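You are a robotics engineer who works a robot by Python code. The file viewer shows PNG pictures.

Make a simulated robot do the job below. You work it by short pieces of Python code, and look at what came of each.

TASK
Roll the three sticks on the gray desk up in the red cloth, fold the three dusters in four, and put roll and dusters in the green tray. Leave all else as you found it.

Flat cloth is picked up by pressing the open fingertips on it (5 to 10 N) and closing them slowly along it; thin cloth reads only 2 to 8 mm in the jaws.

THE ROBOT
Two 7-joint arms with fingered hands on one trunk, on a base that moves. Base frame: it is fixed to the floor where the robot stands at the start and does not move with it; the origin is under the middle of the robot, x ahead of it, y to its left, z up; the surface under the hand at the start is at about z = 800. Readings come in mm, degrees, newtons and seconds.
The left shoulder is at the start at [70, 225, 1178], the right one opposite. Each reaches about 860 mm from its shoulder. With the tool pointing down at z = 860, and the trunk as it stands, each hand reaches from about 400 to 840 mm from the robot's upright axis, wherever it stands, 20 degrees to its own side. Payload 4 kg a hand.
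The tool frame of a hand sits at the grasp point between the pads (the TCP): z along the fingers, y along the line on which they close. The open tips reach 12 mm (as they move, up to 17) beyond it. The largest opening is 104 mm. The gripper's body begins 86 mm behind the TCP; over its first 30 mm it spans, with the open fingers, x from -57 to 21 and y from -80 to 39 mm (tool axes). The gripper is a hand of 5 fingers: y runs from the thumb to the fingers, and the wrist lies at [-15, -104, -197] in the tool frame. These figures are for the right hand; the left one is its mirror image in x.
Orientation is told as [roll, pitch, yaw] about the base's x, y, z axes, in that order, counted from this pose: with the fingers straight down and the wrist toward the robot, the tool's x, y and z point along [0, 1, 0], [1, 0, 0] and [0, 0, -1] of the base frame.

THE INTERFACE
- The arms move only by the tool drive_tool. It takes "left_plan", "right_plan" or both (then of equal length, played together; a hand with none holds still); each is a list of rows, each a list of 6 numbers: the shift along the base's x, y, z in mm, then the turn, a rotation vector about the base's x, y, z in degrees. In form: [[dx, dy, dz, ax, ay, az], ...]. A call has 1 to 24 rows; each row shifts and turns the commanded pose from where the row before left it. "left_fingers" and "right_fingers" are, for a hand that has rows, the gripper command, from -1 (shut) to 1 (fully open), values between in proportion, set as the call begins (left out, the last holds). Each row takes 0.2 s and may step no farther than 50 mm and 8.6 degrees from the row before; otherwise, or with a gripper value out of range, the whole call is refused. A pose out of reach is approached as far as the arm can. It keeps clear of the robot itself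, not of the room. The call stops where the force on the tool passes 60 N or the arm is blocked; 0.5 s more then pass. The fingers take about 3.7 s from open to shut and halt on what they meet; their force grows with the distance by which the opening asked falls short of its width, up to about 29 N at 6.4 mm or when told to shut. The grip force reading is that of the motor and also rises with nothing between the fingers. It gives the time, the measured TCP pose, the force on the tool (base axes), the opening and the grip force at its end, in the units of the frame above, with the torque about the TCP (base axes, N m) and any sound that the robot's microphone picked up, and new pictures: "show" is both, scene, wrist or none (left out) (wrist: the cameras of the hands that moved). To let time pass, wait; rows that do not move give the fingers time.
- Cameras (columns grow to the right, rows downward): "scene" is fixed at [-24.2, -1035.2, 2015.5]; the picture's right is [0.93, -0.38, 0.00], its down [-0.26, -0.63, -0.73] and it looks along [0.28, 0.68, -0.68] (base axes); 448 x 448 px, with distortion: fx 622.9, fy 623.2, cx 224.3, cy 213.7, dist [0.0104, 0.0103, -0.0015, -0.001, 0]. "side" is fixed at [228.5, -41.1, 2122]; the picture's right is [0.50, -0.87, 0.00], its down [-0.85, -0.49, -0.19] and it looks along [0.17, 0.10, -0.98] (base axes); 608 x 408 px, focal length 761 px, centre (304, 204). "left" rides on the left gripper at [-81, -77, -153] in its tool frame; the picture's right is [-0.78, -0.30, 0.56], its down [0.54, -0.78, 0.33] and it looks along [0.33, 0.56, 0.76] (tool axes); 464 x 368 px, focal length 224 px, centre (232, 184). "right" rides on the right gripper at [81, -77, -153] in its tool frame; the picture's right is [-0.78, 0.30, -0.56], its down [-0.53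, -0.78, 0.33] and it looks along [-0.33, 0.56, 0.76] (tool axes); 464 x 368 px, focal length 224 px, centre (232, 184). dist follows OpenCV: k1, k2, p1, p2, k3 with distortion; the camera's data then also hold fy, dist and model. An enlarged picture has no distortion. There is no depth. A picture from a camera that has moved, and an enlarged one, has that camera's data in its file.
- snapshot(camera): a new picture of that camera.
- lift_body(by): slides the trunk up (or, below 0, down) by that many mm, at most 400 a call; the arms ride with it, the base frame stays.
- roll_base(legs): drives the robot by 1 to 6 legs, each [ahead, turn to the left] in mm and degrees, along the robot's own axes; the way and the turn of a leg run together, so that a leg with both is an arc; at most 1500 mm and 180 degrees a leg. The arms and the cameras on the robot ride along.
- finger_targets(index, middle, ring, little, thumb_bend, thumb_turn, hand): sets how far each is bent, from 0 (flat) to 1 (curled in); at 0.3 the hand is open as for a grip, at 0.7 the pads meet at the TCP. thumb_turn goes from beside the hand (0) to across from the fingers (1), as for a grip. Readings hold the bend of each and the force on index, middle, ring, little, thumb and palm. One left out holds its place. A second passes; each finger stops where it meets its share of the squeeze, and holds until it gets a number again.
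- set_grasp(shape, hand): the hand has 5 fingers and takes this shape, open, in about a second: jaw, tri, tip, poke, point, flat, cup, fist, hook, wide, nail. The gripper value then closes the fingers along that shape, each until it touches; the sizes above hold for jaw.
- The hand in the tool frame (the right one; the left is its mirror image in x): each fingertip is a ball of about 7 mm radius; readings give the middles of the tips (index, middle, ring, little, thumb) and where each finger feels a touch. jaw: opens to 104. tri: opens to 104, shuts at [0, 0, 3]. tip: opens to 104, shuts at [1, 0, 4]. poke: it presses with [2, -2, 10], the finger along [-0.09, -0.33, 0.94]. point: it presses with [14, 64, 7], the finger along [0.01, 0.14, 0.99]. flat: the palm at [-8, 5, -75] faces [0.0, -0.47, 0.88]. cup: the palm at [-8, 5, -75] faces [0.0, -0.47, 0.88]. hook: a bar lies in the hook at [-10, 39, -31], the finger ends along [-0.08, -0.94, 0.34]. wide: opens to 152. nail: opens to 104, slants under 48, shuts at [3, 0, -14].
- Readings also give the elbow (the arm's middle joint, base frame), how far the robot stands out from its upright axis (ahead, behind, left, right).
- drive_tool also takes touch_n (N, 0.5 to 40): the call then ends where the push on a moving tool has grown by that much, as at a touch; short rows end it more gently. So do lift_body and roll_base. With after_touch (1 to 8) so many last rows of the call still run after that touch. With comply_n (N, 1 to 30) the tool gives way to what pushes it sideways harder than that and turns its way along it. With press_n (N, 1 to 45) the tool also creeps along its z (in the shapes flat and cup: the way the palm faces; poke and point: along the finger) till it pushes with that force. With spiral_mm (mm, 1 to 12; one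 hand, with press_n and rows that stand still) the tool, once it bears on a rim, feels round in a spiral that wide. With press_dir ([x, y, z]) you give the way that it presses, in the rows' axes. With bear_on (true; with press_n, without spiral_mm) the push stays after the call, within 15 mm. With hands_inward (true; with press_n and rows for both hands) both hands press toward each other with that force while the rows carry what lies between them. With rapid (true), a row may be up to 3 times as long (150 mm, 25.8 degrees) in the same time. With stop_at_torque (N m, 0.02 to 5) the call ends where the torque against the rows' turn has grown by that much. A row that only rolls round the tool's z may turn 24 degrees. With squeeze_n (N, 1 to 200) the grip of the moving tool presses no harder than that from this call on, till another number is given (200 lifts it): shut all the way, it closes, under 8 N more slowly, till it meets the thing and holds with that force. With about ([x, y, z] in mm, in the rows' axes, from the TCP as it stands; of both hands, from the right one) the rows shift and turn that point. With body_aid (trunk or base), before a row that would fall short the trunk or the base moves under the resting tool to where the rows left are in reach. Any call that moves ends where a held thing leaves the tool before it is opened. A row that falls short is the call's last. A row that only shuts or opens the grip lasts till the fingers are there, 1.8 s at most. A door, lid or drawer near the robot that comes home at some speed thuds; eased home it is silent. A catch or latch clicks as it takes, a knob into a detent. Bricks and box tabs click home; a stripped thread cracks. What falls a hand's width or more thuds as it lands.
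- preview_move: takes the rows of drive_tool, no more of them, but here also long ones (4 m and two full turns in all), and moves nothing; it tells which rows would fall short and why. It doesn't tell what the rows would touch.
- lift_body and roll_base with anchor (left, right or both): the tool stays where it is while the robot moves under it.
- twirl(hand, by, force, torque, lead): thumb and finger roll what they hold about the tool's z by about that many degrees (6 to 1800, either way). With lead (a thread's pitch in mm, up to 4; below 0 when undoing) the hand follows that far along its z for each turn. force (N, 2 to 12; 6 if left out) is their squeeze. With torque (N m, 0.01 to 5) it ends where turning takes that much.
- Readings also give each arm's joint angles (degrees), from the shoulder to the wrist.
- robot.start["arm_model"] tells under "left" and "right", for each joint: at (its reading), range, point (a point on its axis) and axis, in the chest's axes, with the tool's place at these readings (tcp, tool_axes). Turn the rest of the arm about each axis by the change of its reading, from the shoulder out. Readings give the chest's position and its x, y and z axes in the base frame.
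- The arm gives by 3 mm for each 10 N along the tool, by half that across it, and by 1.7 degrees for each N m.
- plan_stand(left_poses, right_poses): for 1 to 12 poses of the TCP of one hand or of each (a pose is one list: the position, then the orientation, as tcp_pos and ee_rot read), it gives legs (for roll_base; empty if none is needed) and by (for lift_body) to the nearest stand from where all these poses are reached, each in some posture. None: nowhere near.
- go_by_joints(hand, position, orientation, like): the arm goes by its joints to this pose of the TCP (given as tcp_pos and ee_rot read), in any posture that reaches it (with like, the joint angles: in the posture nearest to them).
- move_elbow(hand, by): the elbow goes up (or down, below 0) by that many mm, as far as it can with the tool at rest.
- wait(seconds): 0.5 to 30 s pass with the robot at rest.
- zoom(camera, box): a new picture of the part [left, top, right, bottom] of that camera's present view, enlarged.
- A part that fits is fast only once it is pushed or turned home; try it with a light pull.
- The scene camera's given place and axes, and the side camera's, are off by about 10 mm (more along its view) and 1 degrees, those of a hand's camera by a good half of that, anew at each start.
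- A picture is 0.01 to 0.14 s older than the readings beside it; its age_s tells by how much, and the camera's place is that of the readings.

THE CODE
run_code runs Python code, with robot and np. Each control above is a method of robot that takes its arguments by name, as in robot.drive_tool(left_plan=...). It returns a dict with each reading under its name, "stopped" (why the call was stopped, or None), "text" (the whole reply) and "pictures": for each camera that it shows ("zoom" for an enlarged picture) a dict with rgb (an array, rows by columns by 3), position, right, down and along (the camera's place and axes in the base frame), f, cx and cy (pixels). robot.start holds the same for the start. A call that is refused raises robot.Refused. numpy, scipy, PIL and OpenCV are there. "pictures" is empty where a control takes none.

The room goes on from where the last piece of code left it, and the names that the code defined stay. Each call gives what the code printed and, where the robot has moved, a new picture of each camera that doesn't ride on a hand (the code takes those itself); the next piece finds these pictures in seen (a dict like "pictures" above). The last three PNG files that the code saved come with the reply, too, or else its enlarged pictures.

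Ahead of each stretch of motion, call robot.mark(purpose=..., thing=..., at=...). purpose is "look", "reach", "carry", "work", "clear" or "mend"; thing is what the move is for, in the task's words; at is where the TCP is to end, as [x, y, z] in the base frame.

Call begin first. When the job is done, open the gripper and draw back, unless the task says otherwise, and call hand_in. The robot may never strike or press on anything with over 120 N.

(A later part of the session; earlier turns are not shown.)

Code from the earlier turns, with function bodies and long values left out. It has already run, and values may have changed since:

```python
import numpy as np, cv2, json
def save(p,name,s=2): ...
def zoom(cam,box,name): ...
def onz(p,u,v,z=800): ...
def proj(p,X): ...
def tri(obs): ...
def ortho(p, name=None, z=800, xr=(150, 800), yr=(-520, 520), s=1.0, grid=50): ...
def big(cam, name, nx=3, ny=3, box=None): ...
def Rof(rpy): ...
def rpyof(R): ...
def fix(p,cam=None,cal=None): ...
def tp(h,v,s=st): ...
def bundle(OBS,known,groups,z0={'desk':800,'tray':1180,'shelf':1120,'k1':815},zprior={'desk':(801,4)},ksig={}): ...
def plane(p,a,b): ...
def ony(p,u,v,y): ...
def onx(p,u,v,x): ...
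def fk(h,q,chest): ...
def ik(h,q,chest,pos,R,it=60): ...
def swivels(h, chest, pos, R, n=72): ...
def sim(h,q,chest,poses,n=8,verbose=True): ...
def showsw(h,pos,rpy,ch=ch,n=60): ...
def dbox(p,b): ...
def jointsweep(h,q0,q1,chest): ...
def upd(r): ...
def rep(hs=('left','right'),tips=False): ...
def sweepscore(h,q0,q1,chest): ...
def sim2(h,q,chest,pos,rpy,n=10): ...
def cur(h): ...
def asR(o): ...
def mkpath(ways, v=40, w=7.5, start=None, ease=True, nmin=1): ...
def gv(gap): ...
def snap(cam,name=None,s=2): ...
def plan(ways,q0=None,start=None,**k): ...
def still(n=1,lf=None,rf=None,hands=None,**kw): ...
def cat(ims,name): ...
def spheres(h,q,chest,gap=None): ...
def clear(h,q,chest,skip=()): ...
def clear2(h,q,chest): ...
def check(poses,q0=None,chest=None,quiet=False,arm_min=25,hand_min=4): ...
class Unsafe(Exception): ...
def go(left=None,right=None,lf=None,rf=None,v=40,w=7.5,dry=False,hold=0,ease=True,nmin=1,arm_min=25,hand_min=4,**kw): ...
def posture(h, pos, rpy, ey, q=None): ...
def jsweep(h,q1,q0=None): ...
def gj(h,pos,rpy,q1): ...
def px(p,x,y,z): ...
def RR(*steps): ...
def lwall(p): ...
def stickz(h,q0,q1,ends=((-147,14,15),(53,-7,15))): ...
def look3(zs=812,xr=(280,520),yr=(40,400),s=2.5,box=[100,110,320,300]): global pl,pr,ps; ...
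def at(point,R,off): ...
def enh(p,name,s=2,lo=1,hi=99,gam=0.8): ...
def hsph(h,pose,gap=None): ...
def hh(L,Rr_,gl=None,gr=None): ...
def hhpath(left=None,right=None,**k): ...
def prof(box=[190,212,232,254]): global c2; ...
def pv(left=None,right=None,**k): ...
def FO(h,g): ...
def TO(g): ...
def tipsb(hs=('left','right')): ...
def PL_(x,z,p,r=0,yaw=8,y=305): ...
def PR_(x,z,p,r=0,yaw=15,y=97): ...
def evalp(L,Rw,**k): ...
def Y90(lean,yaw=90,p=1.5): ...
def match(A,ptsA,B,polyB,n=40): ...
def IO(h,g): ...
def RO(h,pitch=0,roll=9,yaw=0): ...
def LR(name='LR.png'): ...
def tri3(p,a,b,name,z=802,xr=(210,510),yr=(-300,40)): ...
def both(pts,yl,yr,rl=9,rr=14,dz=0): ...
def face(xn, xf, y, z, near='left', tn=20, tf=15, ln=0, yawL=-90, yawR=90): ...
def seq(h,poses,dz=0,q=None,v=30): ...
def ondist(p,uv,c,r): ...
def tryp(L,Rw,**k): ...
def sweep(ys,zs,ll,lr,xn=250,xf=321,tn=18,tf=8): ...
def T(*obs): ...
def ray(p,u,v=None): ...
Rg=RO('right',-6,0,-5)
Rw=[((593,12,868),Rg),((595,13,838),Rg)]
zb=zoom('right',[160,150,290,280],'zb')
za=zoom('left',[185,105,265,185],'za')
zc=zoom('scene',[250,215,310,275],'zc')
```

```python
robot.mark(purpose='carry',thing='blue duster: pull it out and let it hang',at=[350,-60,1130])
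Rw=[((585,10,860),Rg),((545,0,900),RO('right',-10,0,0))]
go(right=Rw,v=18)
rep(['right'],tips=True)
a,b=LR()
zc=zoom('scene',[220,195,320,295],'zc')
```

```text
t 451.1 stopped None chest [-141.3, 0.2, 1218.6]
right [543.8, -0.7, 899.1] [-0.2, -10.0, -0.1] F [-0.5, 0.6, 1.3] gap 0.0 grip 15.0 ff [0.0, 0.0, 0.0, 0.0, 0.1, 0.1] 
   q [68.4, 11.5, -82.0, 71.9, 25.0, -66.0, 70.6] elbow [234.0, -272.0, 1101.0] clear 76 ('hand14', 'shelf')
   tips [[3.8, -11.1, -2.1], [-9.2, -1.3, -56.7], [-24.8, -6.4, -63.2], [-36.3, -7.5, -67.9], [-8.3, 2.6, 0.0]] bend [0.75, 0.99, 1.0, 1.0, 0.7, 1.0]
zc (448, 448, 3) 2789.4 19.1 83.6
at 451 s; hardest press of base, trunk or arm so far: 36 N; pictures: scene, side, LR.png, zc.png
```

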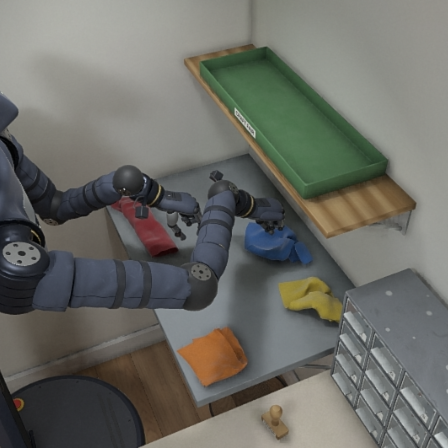

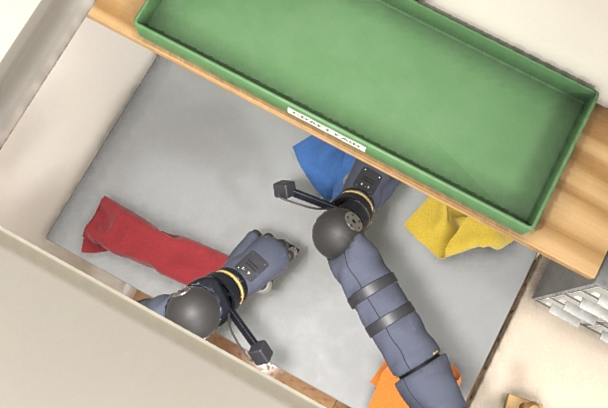

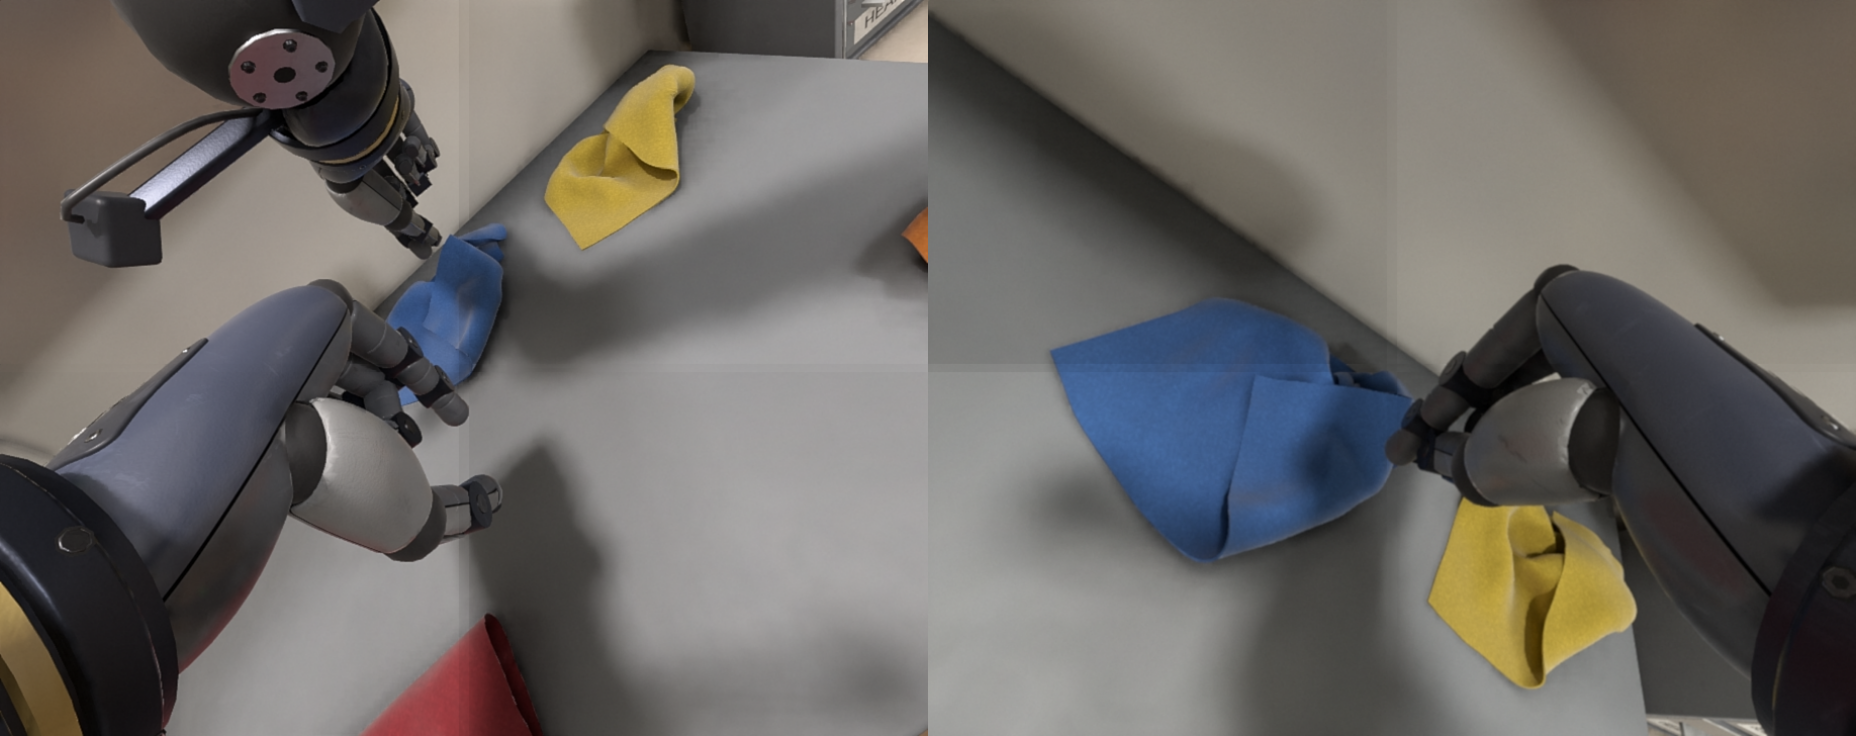

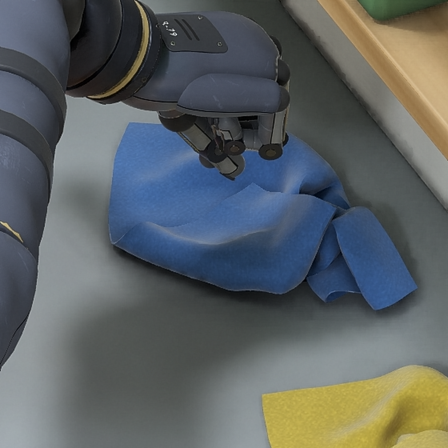

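```python
zb=zoom('right',[110,160,260,290],'zb'); zb['cam']='right'
za=zoom('left',[190,105,275,200],'za'); za['cam']='left'
zd=zoom('side',[285,125,405,205],'zd'); zd['cam']='side'; zc['cam']='scene'
for z_,n in ((zb,'zb2'),(za,'za2')): enh(z_,n+'.png',2,0.8)
```

```text
zb (368, 464, 3) 635.2 365.0 67.9
za (368, 464, 3) 869.2 230.1 306.0
zd (408, 608, 3) 3857.4 96.3 401.6
at 451 s; hardest press of base, trunk or arm so far: 36 N; pictures: zd.png, zb2.png.png, za2.png.png
```

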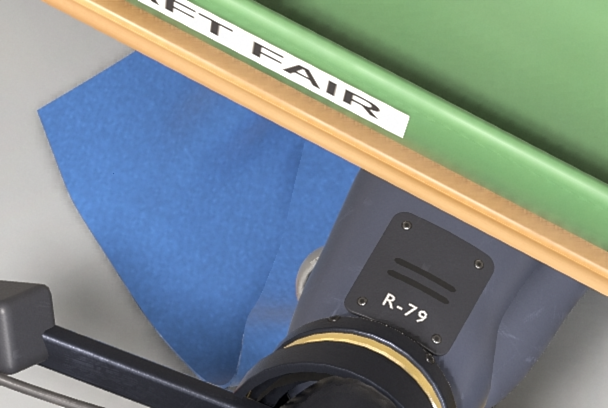

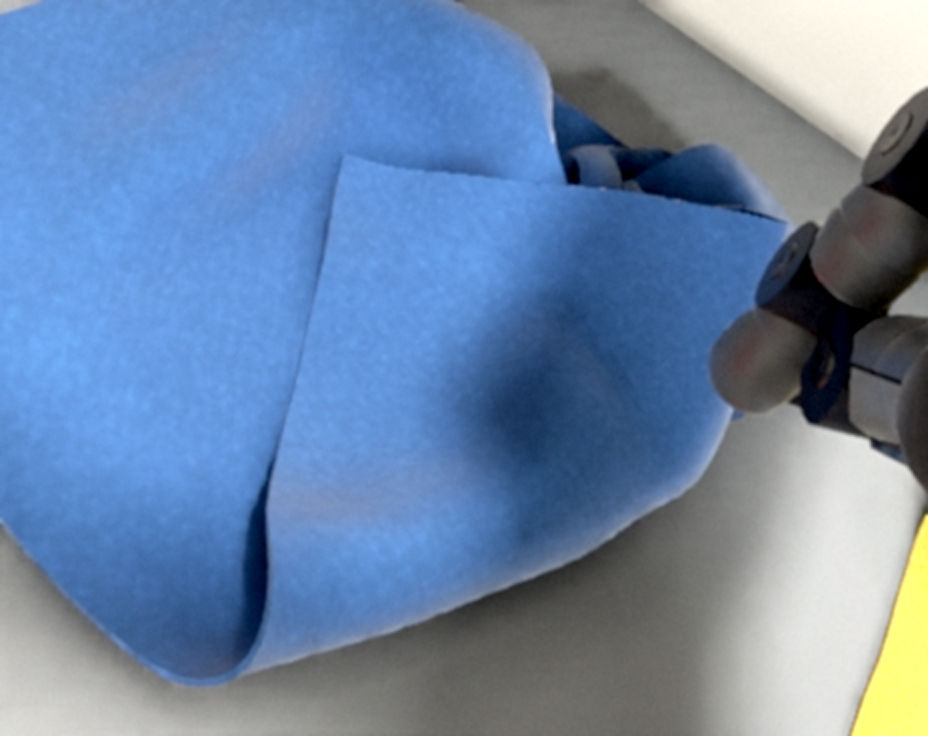

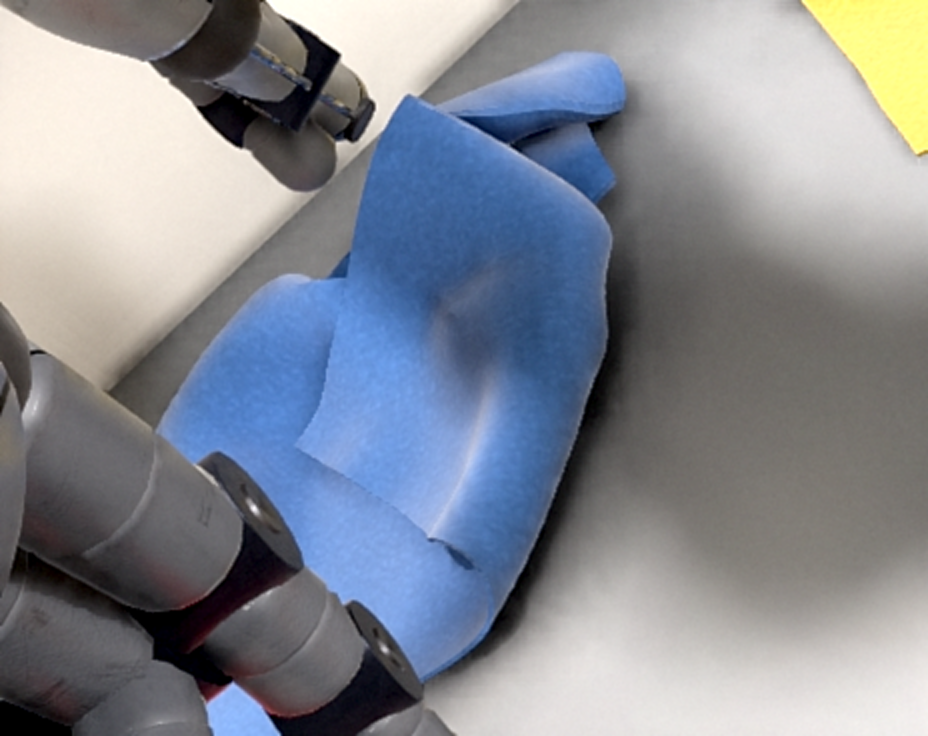

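```python
C1=T((zb,(344/2,155/2)),(za,(297/2,445/2)),(zd,(303,140))); print('C1',C1)
print('curl',T((b,(123,350)),(zd,(38,111)),(zc,(128,123))))
print('fold',T((zb,(215/2,682/2)),(zd,(228,388)),(zc,(112,243))))
print('right fold',T((zb,(787/2,222/2)),(za,(410/2,96/2)),(zc,(336,208))))
z1=big('scene','z1',2,2,[232,208,316,278]); z1['cam']='scene'
zb3=zoom('right',[50,140,130,230],'zb3'); enh(zb3,'zb3e',2,0.7)
```

```text
C1 (array([590.2,  55.9, 811.4]), [4.3, 1.9, 2.6])
curl (array([553.4, 143.4, 799.9]), [1.5, 0.3, 1.8])
fold (array([493.9,  35.6, 814.5]), [1.2, 1.8, 3.0])
right fold (array([609.1, -24.5, 851.4]), [1.6, 1.4, 0.3])
zb3 (368, 464, 3) 917.5 812.6 179.9
at 451 s; hardest press of base, trunk or arm so far: 36 N; pictures: z1.png, zb3.png, zb3e.png
```

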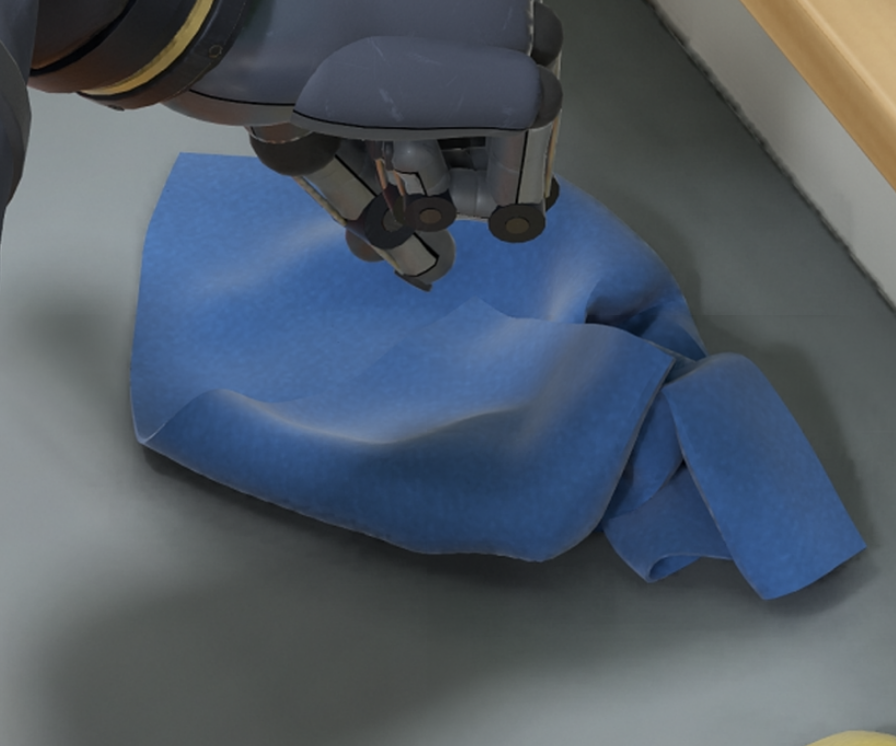

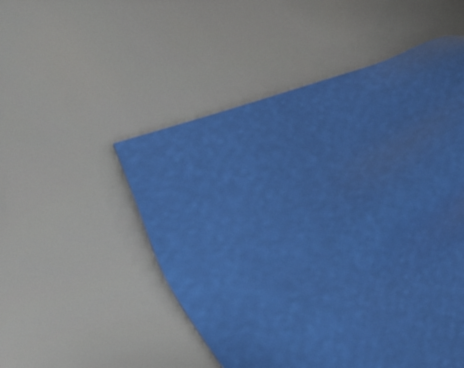

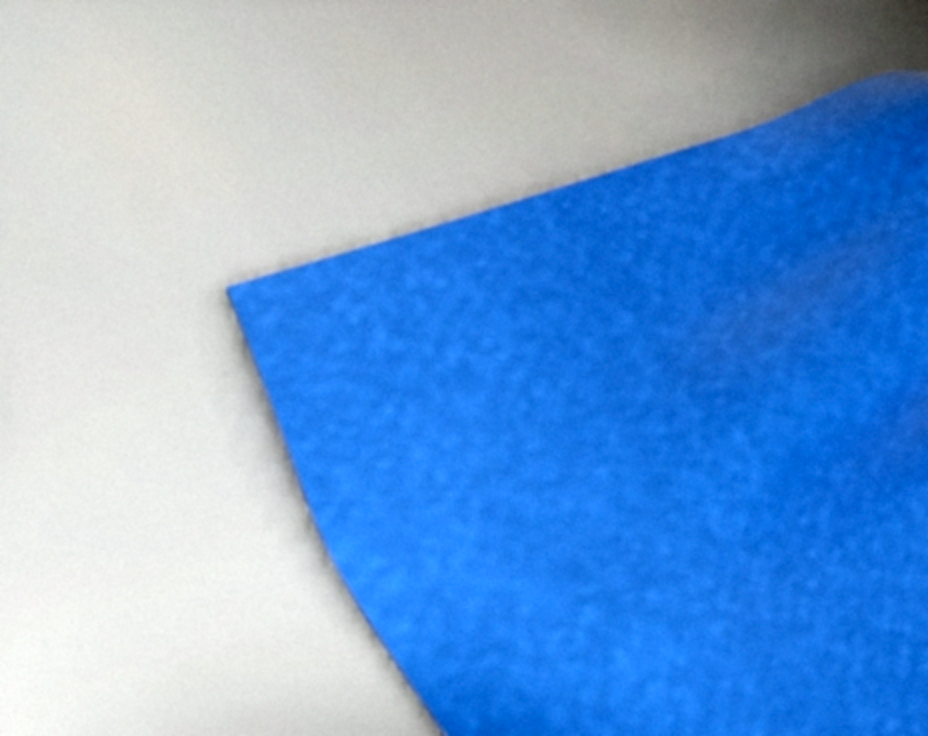

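```python
zs=fix(zd)
P0=onz(zs,38,111,802); Pa=onz(zs,60,180,803); Pb=onz(zs,100,72,802); print(P0,Pa,Pb)
ea=(np.array(Pa)-P0)[:2]; ea/=np.linalg.norm(ea); eb=(np.array(Pb)-P0)[:2]; eb/=np.linalg.norm(eb); print(ea,eb,np.degrees(np.arctan2(eb[1],eb[0])))
tc=np.array(P0[:2])+18*ea+23*eb; print(tc)
RgL=RO('left',-0.7,0,-24)
L=[((430,95,915),RO('left',-6,0,-18)),((tc[0]-6,tc[1],865),RgL),((tc[0],tc[1],832),RgL)]
Rw=[((490,-90,920),RO('right',-10,3,5)),((420,-165,930),RO('right',-12,6,10)),((400,-180,930),RO('right',-12,6,10))]
print(evalp(L,Rw),tryp(L,Rw)); seq('left',L)
```

```text
[553.2 143.2 802. ] [534.7 123.8 803. ] [576.7 131.  802. ]
[-0.7 -0.7] [ 0.9 -0.5] -27.48490836486861
[561.2 119.6]
{'left': (62, 58, 314, 22, np.float64(0.0)), 'right': (104, 80, -301, 25, np.float64(0.0)), 'hh': (21, 9, 15)} every row is in reach
   left [430  95 915] q [ 30.  17. -30. 107.  19. -81.  19.] elb [100. 314. 951.] err 0.0 mg 21 arm 62 ('fore0.0', 'lwall') hand 125 ('hand13', 'shelf')
   left [555. 120. 865.] q [ 47.  12. -30.  65.  31. -65.  -2.] elb [ 177.  282. 1008.] err 0.0 mg 35 arm 64 ('fore0.0', 'lwall') hand 65 ('hand14', 'shelf')
   left [561. 120. 832.] q [ 46.  10. -31.  59.  31. -60.  -4.] elb [ 176.  274. 1005.] err 0.0 mg 33 arm 98 ('fore0.0', 'lwall') hand 67 ('hand10', 'desk')
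at 451 s; hardest press of base, trunk or arm so far: 36 N; pictures: scene, side
```

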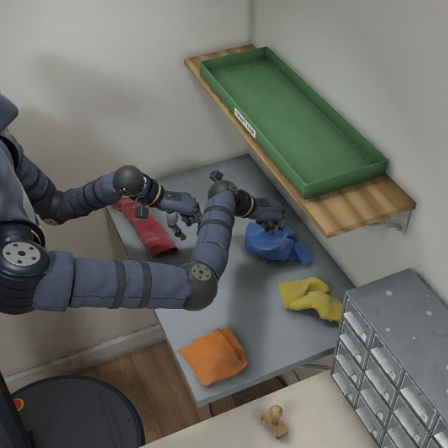

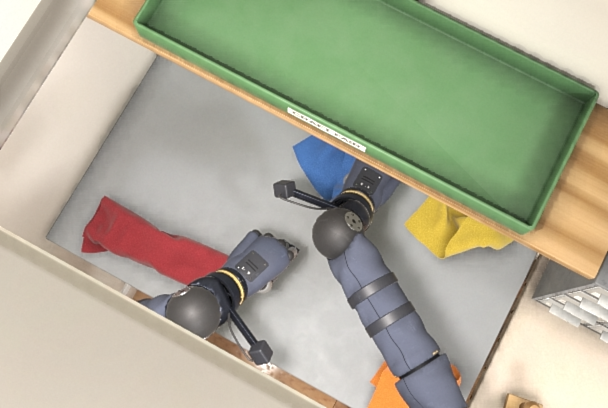

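```python
robot.mark(purpose='mend',thing='blue duster: take the flat corner instead',at=[563,117,816])
RgL=RO('left',-0.7,0,-28); tc=np.array([562.5,117.5])
L=[((420,60,915),RO('left',-7,0,-15)),((tc[0]-12,tc[1]-4,868),RgL),((tc[0],tc[1],832),RgL)]
Rw=[((480,-110,920),RO('right',-10,3,5)),((420,-170,930),RO('right',-12,6,10)),((400,-180,930),RO('right',-12,6,10))]
print(evalp(L,Rw))
go(left=L,right=Rw,lf=gv(28),rf=gv(28),v=36)
rep(tips=True); tipsb(['left'])
a,b=LR(); a['cam']='left'; b['cam']='right'
p=big('side',None,2,2,[270,110,430,230])
tri3(p,a,b,'o8.png',xr=(470,670),yr=(-60,200))
```

```text
{'left': (84, 59, 293, 22, np.float64(0.0)), 'right': (105, 81, -302, 25, np.float64(0.0)), 'hh': (19, 15, 15)}
t 453.6 stopped None chest [-141.4, -0.0, 1218.9]
left [562.7, 117.0, 832.6] [-0.1, -0.6, -27.8] F [0.5, 0.0, 0.1] gap 27.6 grip 0.1 ff [0.0, 0.0, 0.1, 0.1, 0.1, 0.0] 
   q [47.0, 10.1, -30.2, 57.4, 34.6, -59.8, -10.0] elbow [179.0, 273.0, 1009.0] clear 78 ('hand8', 'bwall')
   tips [[0.1, 21.3, 4.0], [7.7, -3.1, -47.3], [24.8, -6.9, -55.5], [35.5, -8.9, -62.0], [0.2, -22.0, 2.9]] bend [0.58, 0.93, 0.95, 0.96, 0.6, 1.0]
right [400.5, -179.6, 930.6] [6.2, -12.0, 10.1] F [1.0, 0.9, 2.3] gap 28.6 grip 0.1 ff [0.1, 0.0, 0.0, 0.0, 0.0, 0.0] 
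   q [61.9, 58.8, -79.7, 119.1, 29.9, -52.4, 67.3] elbow [95.0, -497.0, 1134.0] clear 143 ('hand12', 'shelf')
   tips [[-0.1, 20.7, 4.4], [-8.9, -3.4, -46.3], [-24.7, -7.5, -55.0], [-37.3, -7.8, -61.6], [0.6, -22.3, 3.0]] bend [0.58, 0.93, 0.95, 0.96, 0.58, 1.0]
left [[581.6, 107.1, 828.8], [563.1, 125.6, 879.9], [567.7, 142.5, 888.0], [570.9, 153.0, 894.4], [543.4, 127.4, 829.5]]
at 454 s; hardest press of base, trunk or arm so far: 36 N; pictures: scene, side, LR.png, o8.png
```

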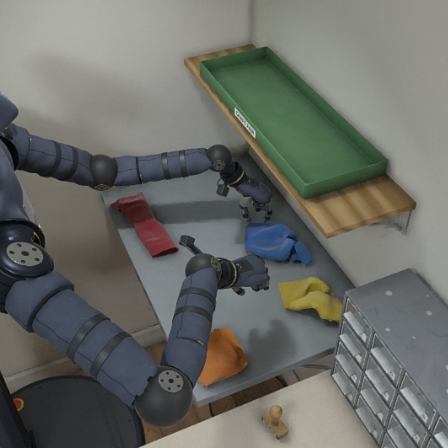

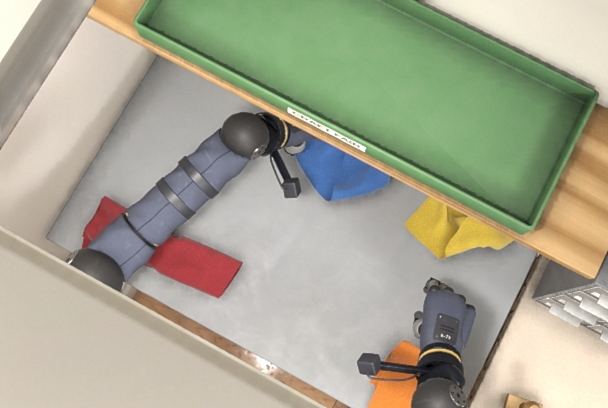

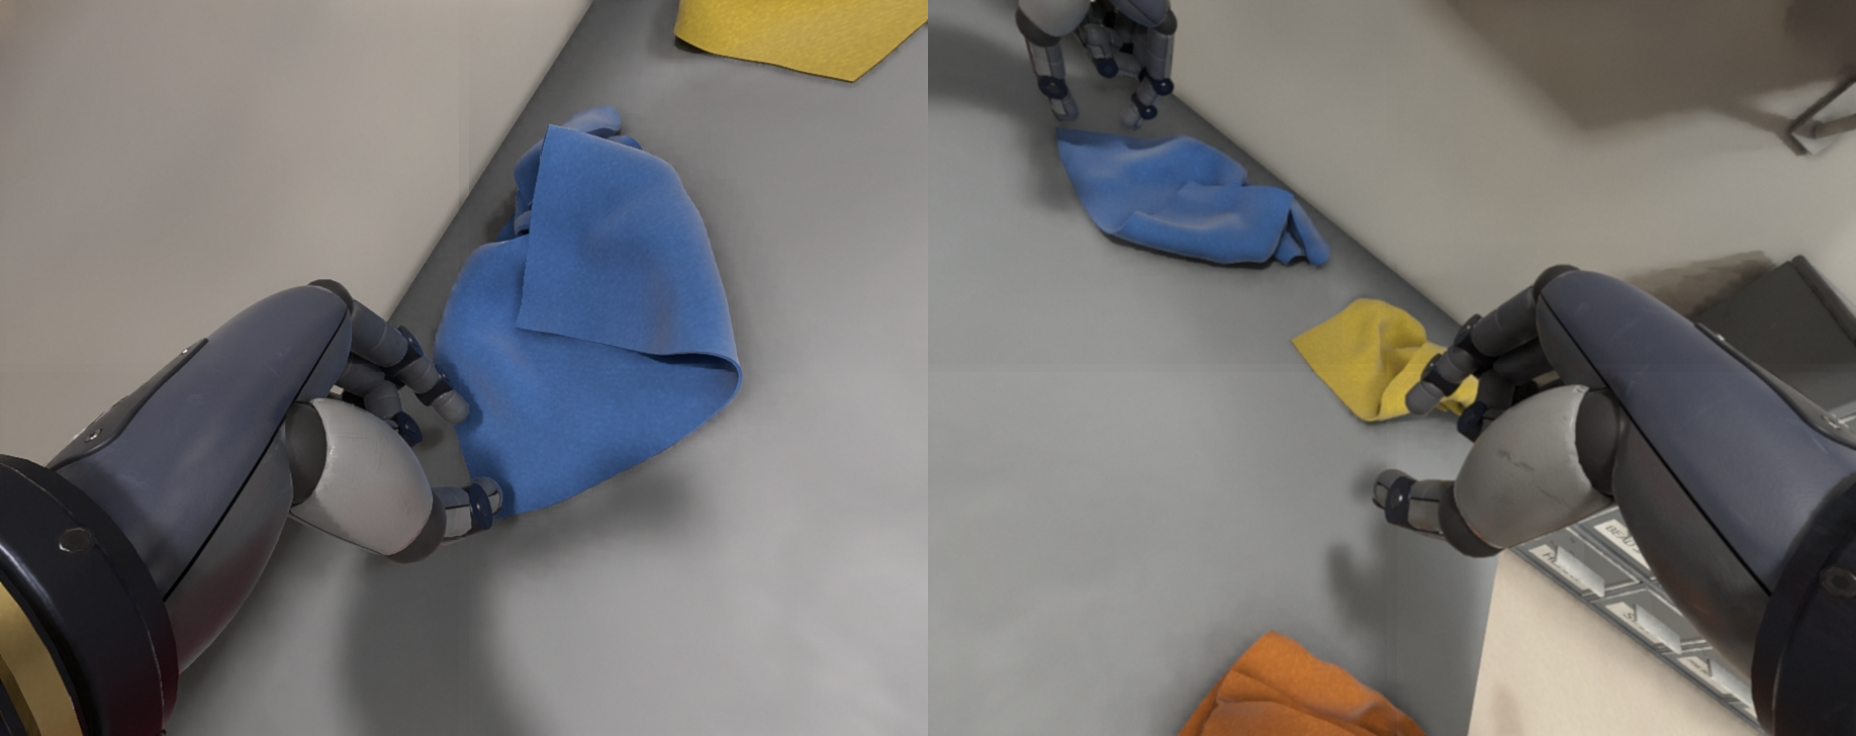

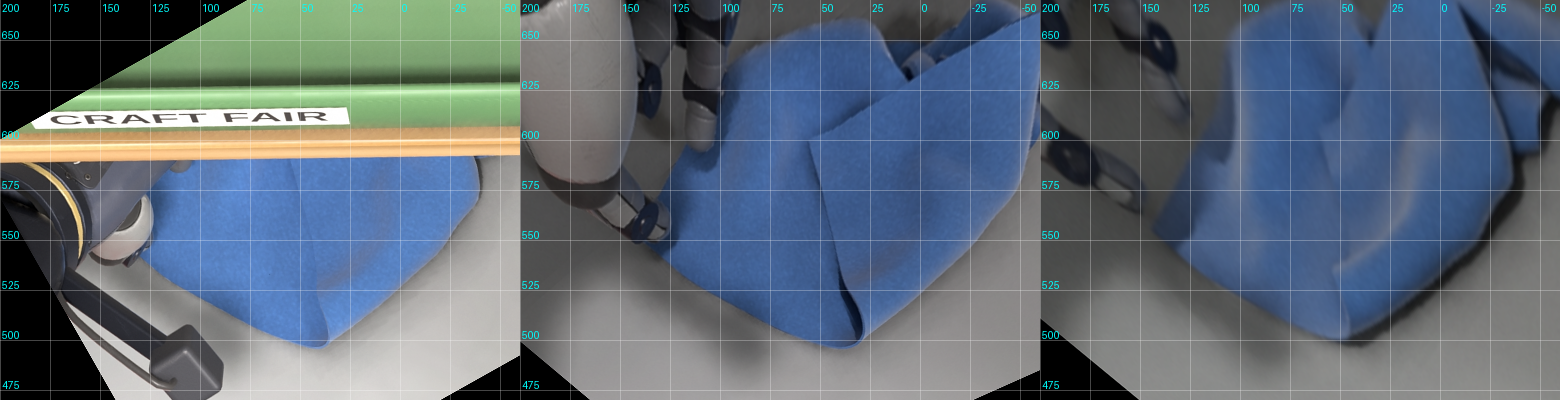

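```python
go(left=[((564.5,117.5,817),RgL)],v=9)
still(6,hands=['left'],press_n=7,press_dir=[0,0,-1])
rep(['left']); tipsb(['left'])
still(6,lf=-1,squeeze_n=18,press_n=7,press_dir=[0,0,-1])
rep(['left'],tips=True); tipsb(['left'])
za=zoom('left',[180,150,320,290],'za')
zb=zoom('right',[40,30,180,140],'zb')
```

```text
{'left_mean force': [0.67, 0.19, 4.22], 'right_mean force': [0.8, 0.84, 2.25], 'hardest press of base, trunk or arm so far': '36 N', 'stops so far': 2}
t 456.0 stopped None chest [-142.3, -0.1, 1218.9]
left [565.1, 117.3, 812.7] [0.1, -0.9, -28.3] F [0.4, 0.4, 6.3] gap 28.2 grip 0.1 ff [0.0, 0.1, 0.1, 0.0, 0.1, 0.1] 
   q [46.9, 9.1, -30.3, 53.2, 35.3, -56.1, -12.7] elbow [180.0, 267.0, 1008.0] clear 76 ('hand8', 'bwall')
left [[584.0, 107.3, 809.0], [565.3, 125.8, 860.0], [570.0, 142.7, 868.1], [573.2, 153.1, 874.6], [545.9, 127.9, 809.5]]
{'left_mean force': [-1.85, 0.24, 6.98], 'left_touch': [None, None, None, None, [-3.0, -13.0, 12.6]], 'right_mean force': [0.6, 0.55, 2.29], 'hardest press of base, trunk or arm so far': '36 N', 'stops so far': 2}
t 459.5 stopped None chest [-142.9, -0.2, 1218.9]
left [564.5, 117.3, 813.0] [0.0, -0.8, -28.3] F [-2.2, 0.0, 7.3] gap 0.0 grip 18.1 ff [0.0, 0.1, 0.0, 0.0, 1.6, 0.0] 
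   q [47.0, 9.1, -30.3, 53.1, 35.4, -56.3, -12.7] elbow [180.0, 267.0, 1008.0] clear 77 ('hand8', 'bwall')
   tips [[-2.1, 4.3, 4.1], [7.7, -2.8, -59.0], [25.3, -5.8, -66.0], [36.9, -4.9, -69.7], [0.2, -9.2, 4.9]] bend [0.7, 1.0, 1.0, 1.0, 0.7, 1.0]
left [[567.3, 113.4, 809.0], [565.0, 125.8, 872.0], [570.6, 142.8, 878.9], [576.8, 152.6, 882.6], [556.6, 121.8, 808.0]]
za (368, 464, 3) 589.8 184.7 89.4
zb (368, 464, 3) 743.7 636.3 512.1
at 460 s; hardest press of base, trunk or arm so far: 36 N; pictures: scene, side, za.png, zb.png
```

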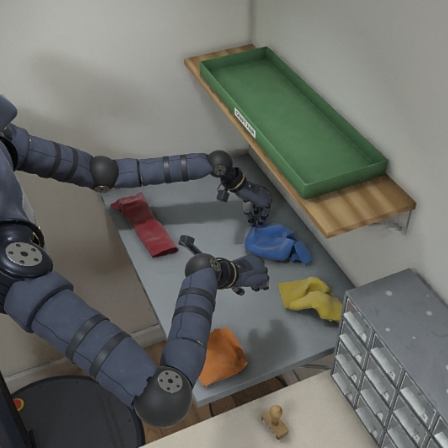

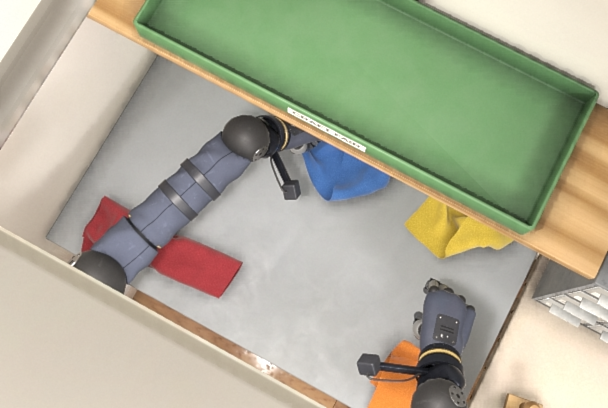

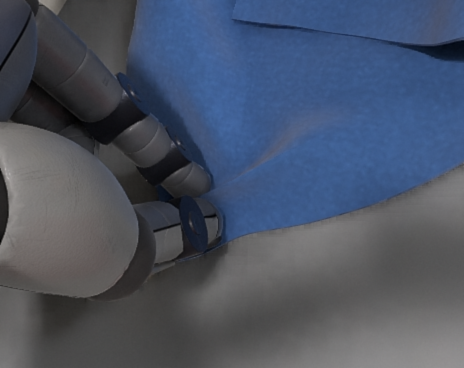

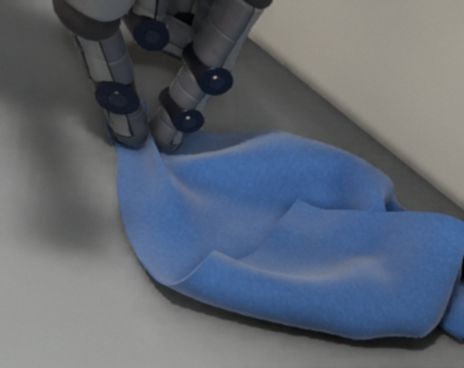

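```python
robot.mark(purpose='work',thing='blue duster: lift by a corner so that it opens',at=[385,50,1085])
L=[((561,116,838),RO('left',-3,0,-26)),((505,98,900),RO('left',-14,0,-18)),((430,70,995),RO('left',-30,0,-10)),((385,50,1085),RO('left',-45,0,-5))]
print(evalp(L,None)); seq('left',L); print(tryp(L,None))
go(left=L[:2],v=20)
rep(['left'],tips=True)
a,b=LR()
```

```text
{'left': (78, 67, 298, 11, np.float64(0.0))}
   left [561 116 838] q [ 45.  11. -30.  61.  33. -59.  -7.] elb [ 171.  276. 1002.] err 0.0 mg 34 arm 101 ('fore0.0', 'lwall') hand 71 ('hand10', 'desk')
   left [505  98 900] q [ 32.  14. -28.  93.  18. -64.  13.] elb [113. 298. 956.] err 0.0 mg 35 arm 78 ('fore0.0', 'lwall') hand 81 ('hand10', 'desk')
   left [430  70 995] q [ 22.  11. -30. 120.  -6. -71.  26.] elb [ 63. 280. 923.] err 0.0 mg 24 arm 78 ('fore0.0', 'lwall') hand 92 ('hand8', 'shelf')
   left [ 385   50 1085] q [ 20.   6. -37. 133. -26. -75.  29.] elb [ 54. 246. 914.] err 0.0 mg 11 arm 100 ('fore0.0', 'lwall') hand 88 ('hand8', 'shelf')
every row is in reach
t 461.4 stopped None chest [-141.3, -0.1, 1218.9]
left [505.2, 98.8, 895.4] [0.4, -14.1, -18.1] F [0.3, 0.0, -1.3] gap 0.0 grip 18.0 ff [0.0, 0.1, 0.1, 0.0, 0.1, 0.1] 
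   q [31.3, 14.2, -27.6, 92.8, 16.9, -63.7, 12.3] elbow [111.0, 297.0, 953.0] clear 79 ('fore0.0', 'lwall')
   tips [[-2.1, 4.3, 4.1], [7.7, -2.8, -59.0], [25.3, -5.1, -66.3], [36.9, -4.9, -69.7], [0.2, -9.2, 4.9]] bend [0.7, 1.0, 1.0, 1.0, 0.7, 1.0]
at 467 s; hardest press of base, trunk or arm so far: 36 N; pictures: scene, side, LR.png
```

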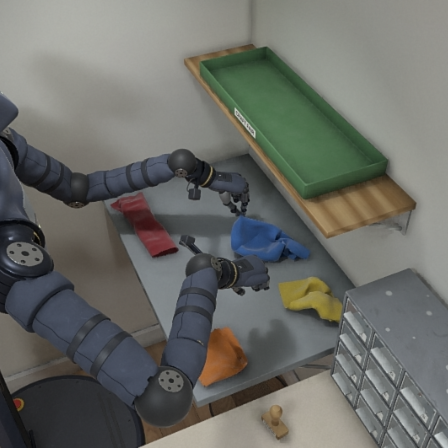

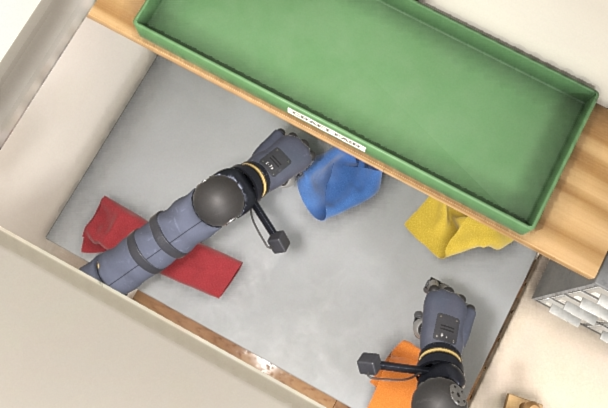

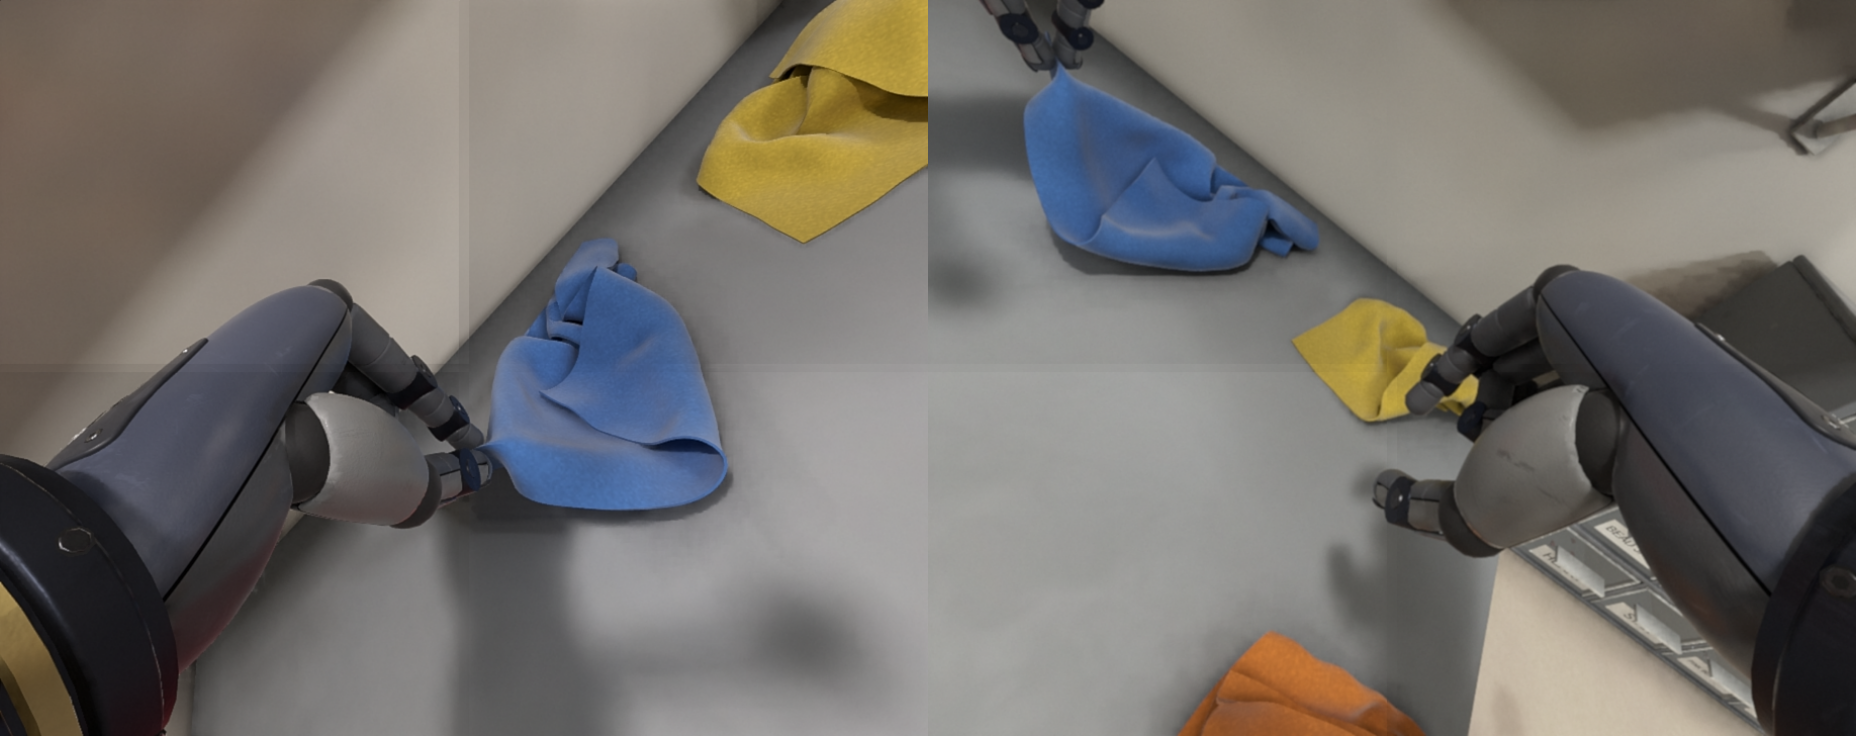

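```python
L=[((440,75,990),RO('left',-30,0,-10)),((400,55,1080),RO('left',-45,0,-5)),((395,50,1150),RO('left',-58,0,-5))]
print(evalp(L,None)); seq('left',L); print(tryp(L,None))
go(left=L,v=26)
rep(['left'],tips=True)
a,b=LR()
q=big('scene','sc',2,2,[160,110,330,290])
```

```text
{'left': (79, 74, 297, 10, np.float64(0.0))}
   left [440  75 990] q [ 21.  11. -28. 119.  -5. -70.  25.] elb [ 64. 279. 922.] err 0.0 mg 25 arm 79 ('fore0.0', 'lwall') hand 91 ('hand8', 'shelf')
   left [ 400   55 1080] q [ 20.   6. -34. 131. -24. -72.  28.] elb [ 54. 246. 914.] err 0.0 mg 13 arm 100 ('fore0.0', 'lwall') hand 81 ('hand5', 'shelf')
   left [ 395   50 1150] q [ 22.   5. -36. 134. -31. -66.  30.] elb [ 68. 240. 919.] err 0.0 mg 10 arm 120 ('fore0.0', 'desk') hand 74 ('hand1', 'shelf')
every row is in reach
t 475.4 stopped None chest [-141.2, -0.1, 1219.0]
left [394.9, 49.7, 1150.3] [-0.1, -57.9, -4.7] F [0.9, -0.2, -2.7] gap 0.0 grip 18.2 ff [0.0, 0.0, 0.0, 0.0, 0.0, 0.0] 
   q [29.0, 12.7, -42.6, 133.9, -31.0, -72.3, 40.0] elbow [99.0, 284.0, 942.0] clear 74 ('hand1', 'shelf')
   tips [[-2.1, 4.3, 4.1], [7.7, -2.8, -59.0], [25.3, -5.1, -66.3], [36.9, -4.9, -69.7], [0.7, -8.3, 3.0]] bend [0.7, 1.0, 1.0, 1.0, 0.7, 1.0]
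at 482 s; hardest press of base, trunk or arm so far: 36 N; pictures: scene, side, LR.png, sc.png
```

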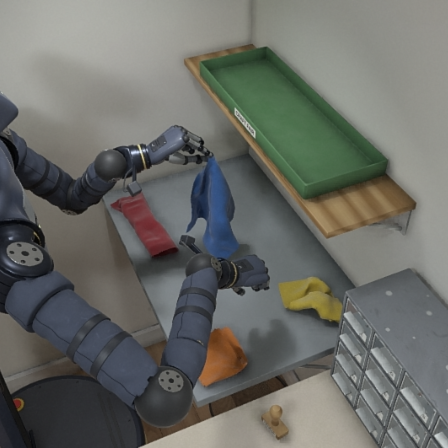

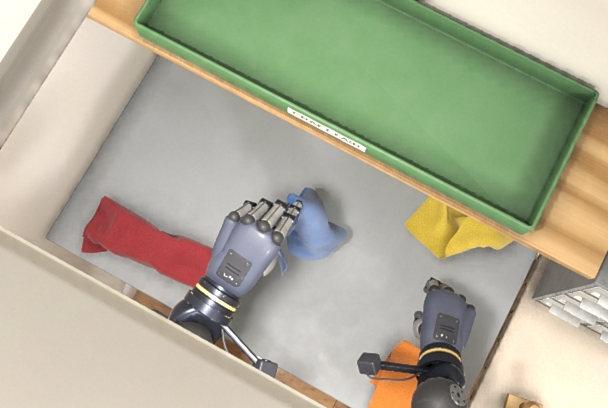

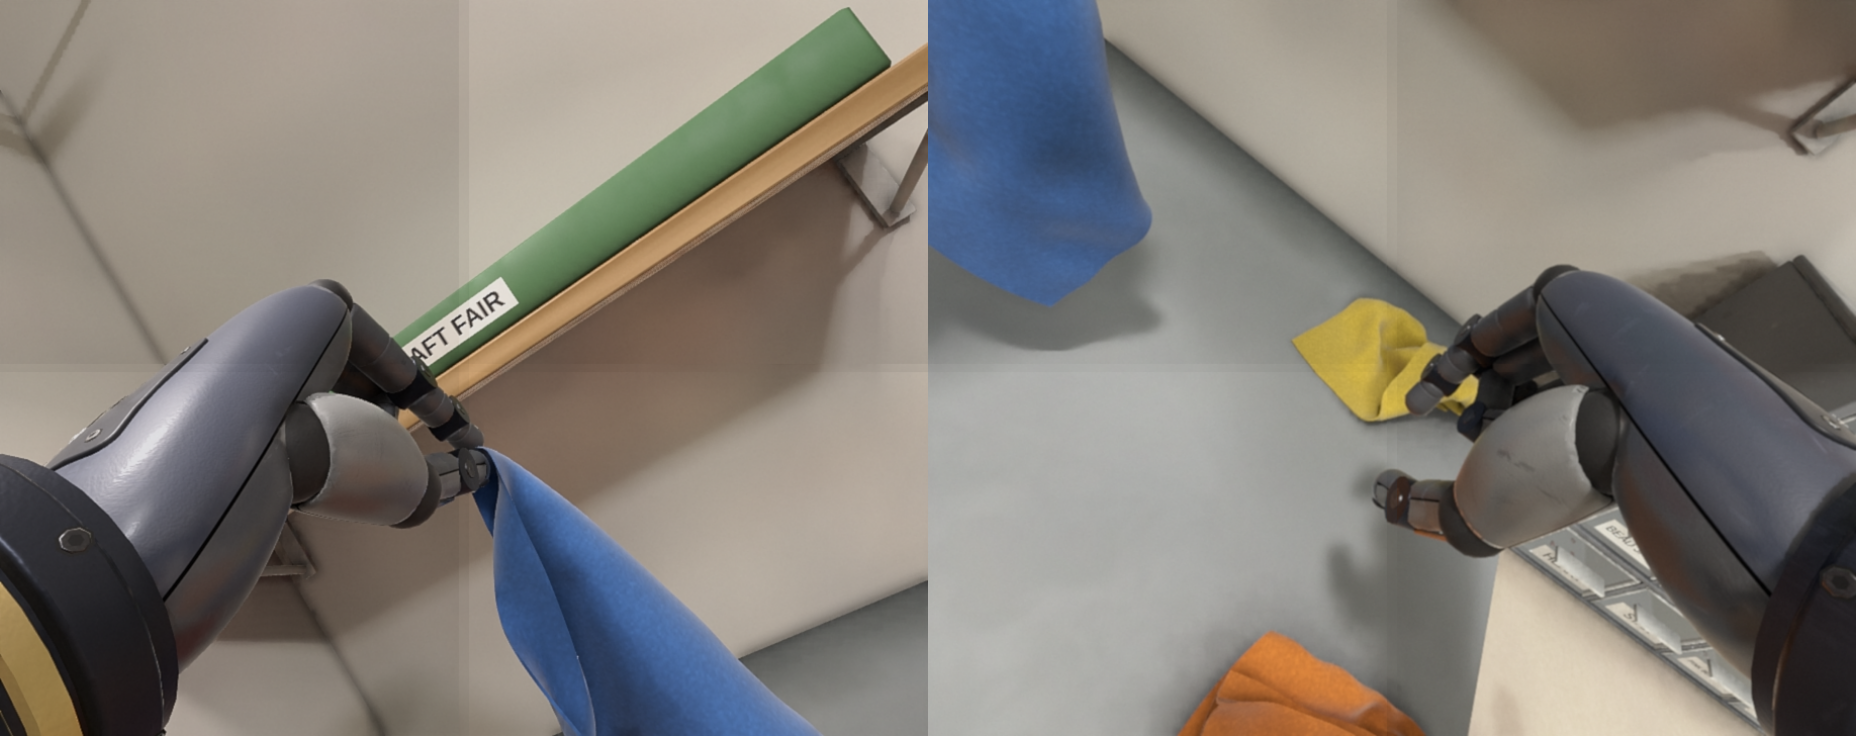

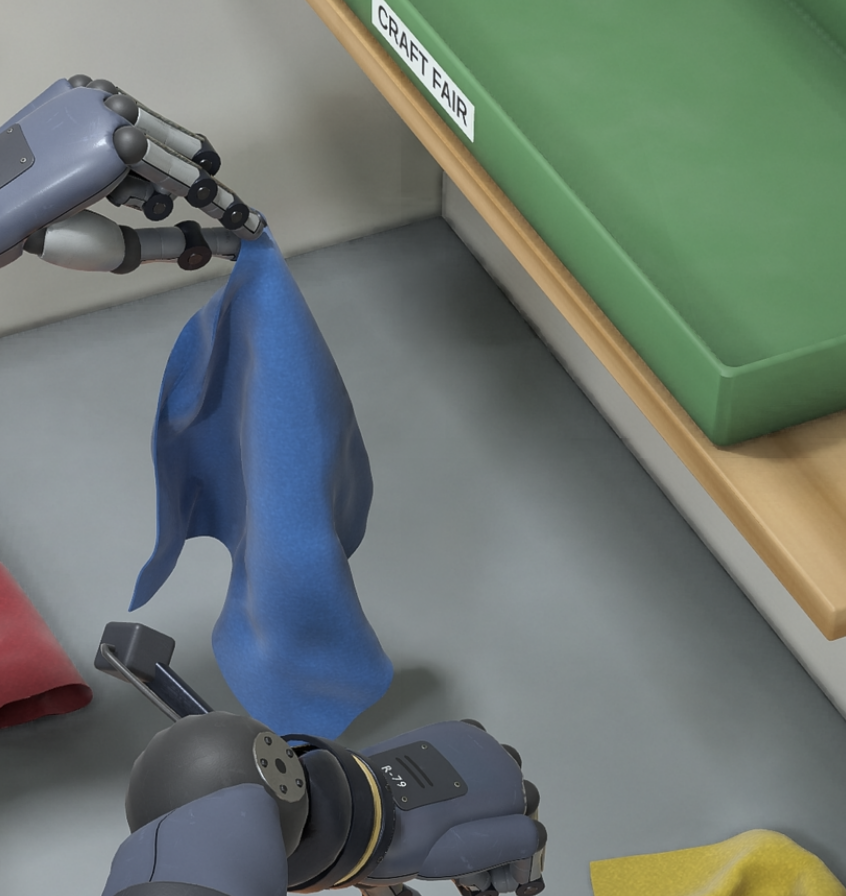

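```python
z1=zoom('scene',[175,175,245,245],'z1'); z1['cam']='scene'
z2=zoom('side',[255,175,365,285],'z2'); z2['cam']='side'
z3=zoom('left',[230,220,420,368],'z3'); z3['cam']='left'
enh(z1,'e1',2,0.75); enh(z2,'e2',2,0.9); enh(z3,'e3',2,0.75)
```

```text
z1 (448, 448, 3) 3987.8 315.3 247.3
z2 (408, 608, 3) 2823.9 281.7 107.6
z3 (368, 464, 3) 548.0 4.9 -81.3
at 482 s; hardest press of base, trunk or arm so far: 36 N; pictures: e1.png, e2.png, e3.png
```

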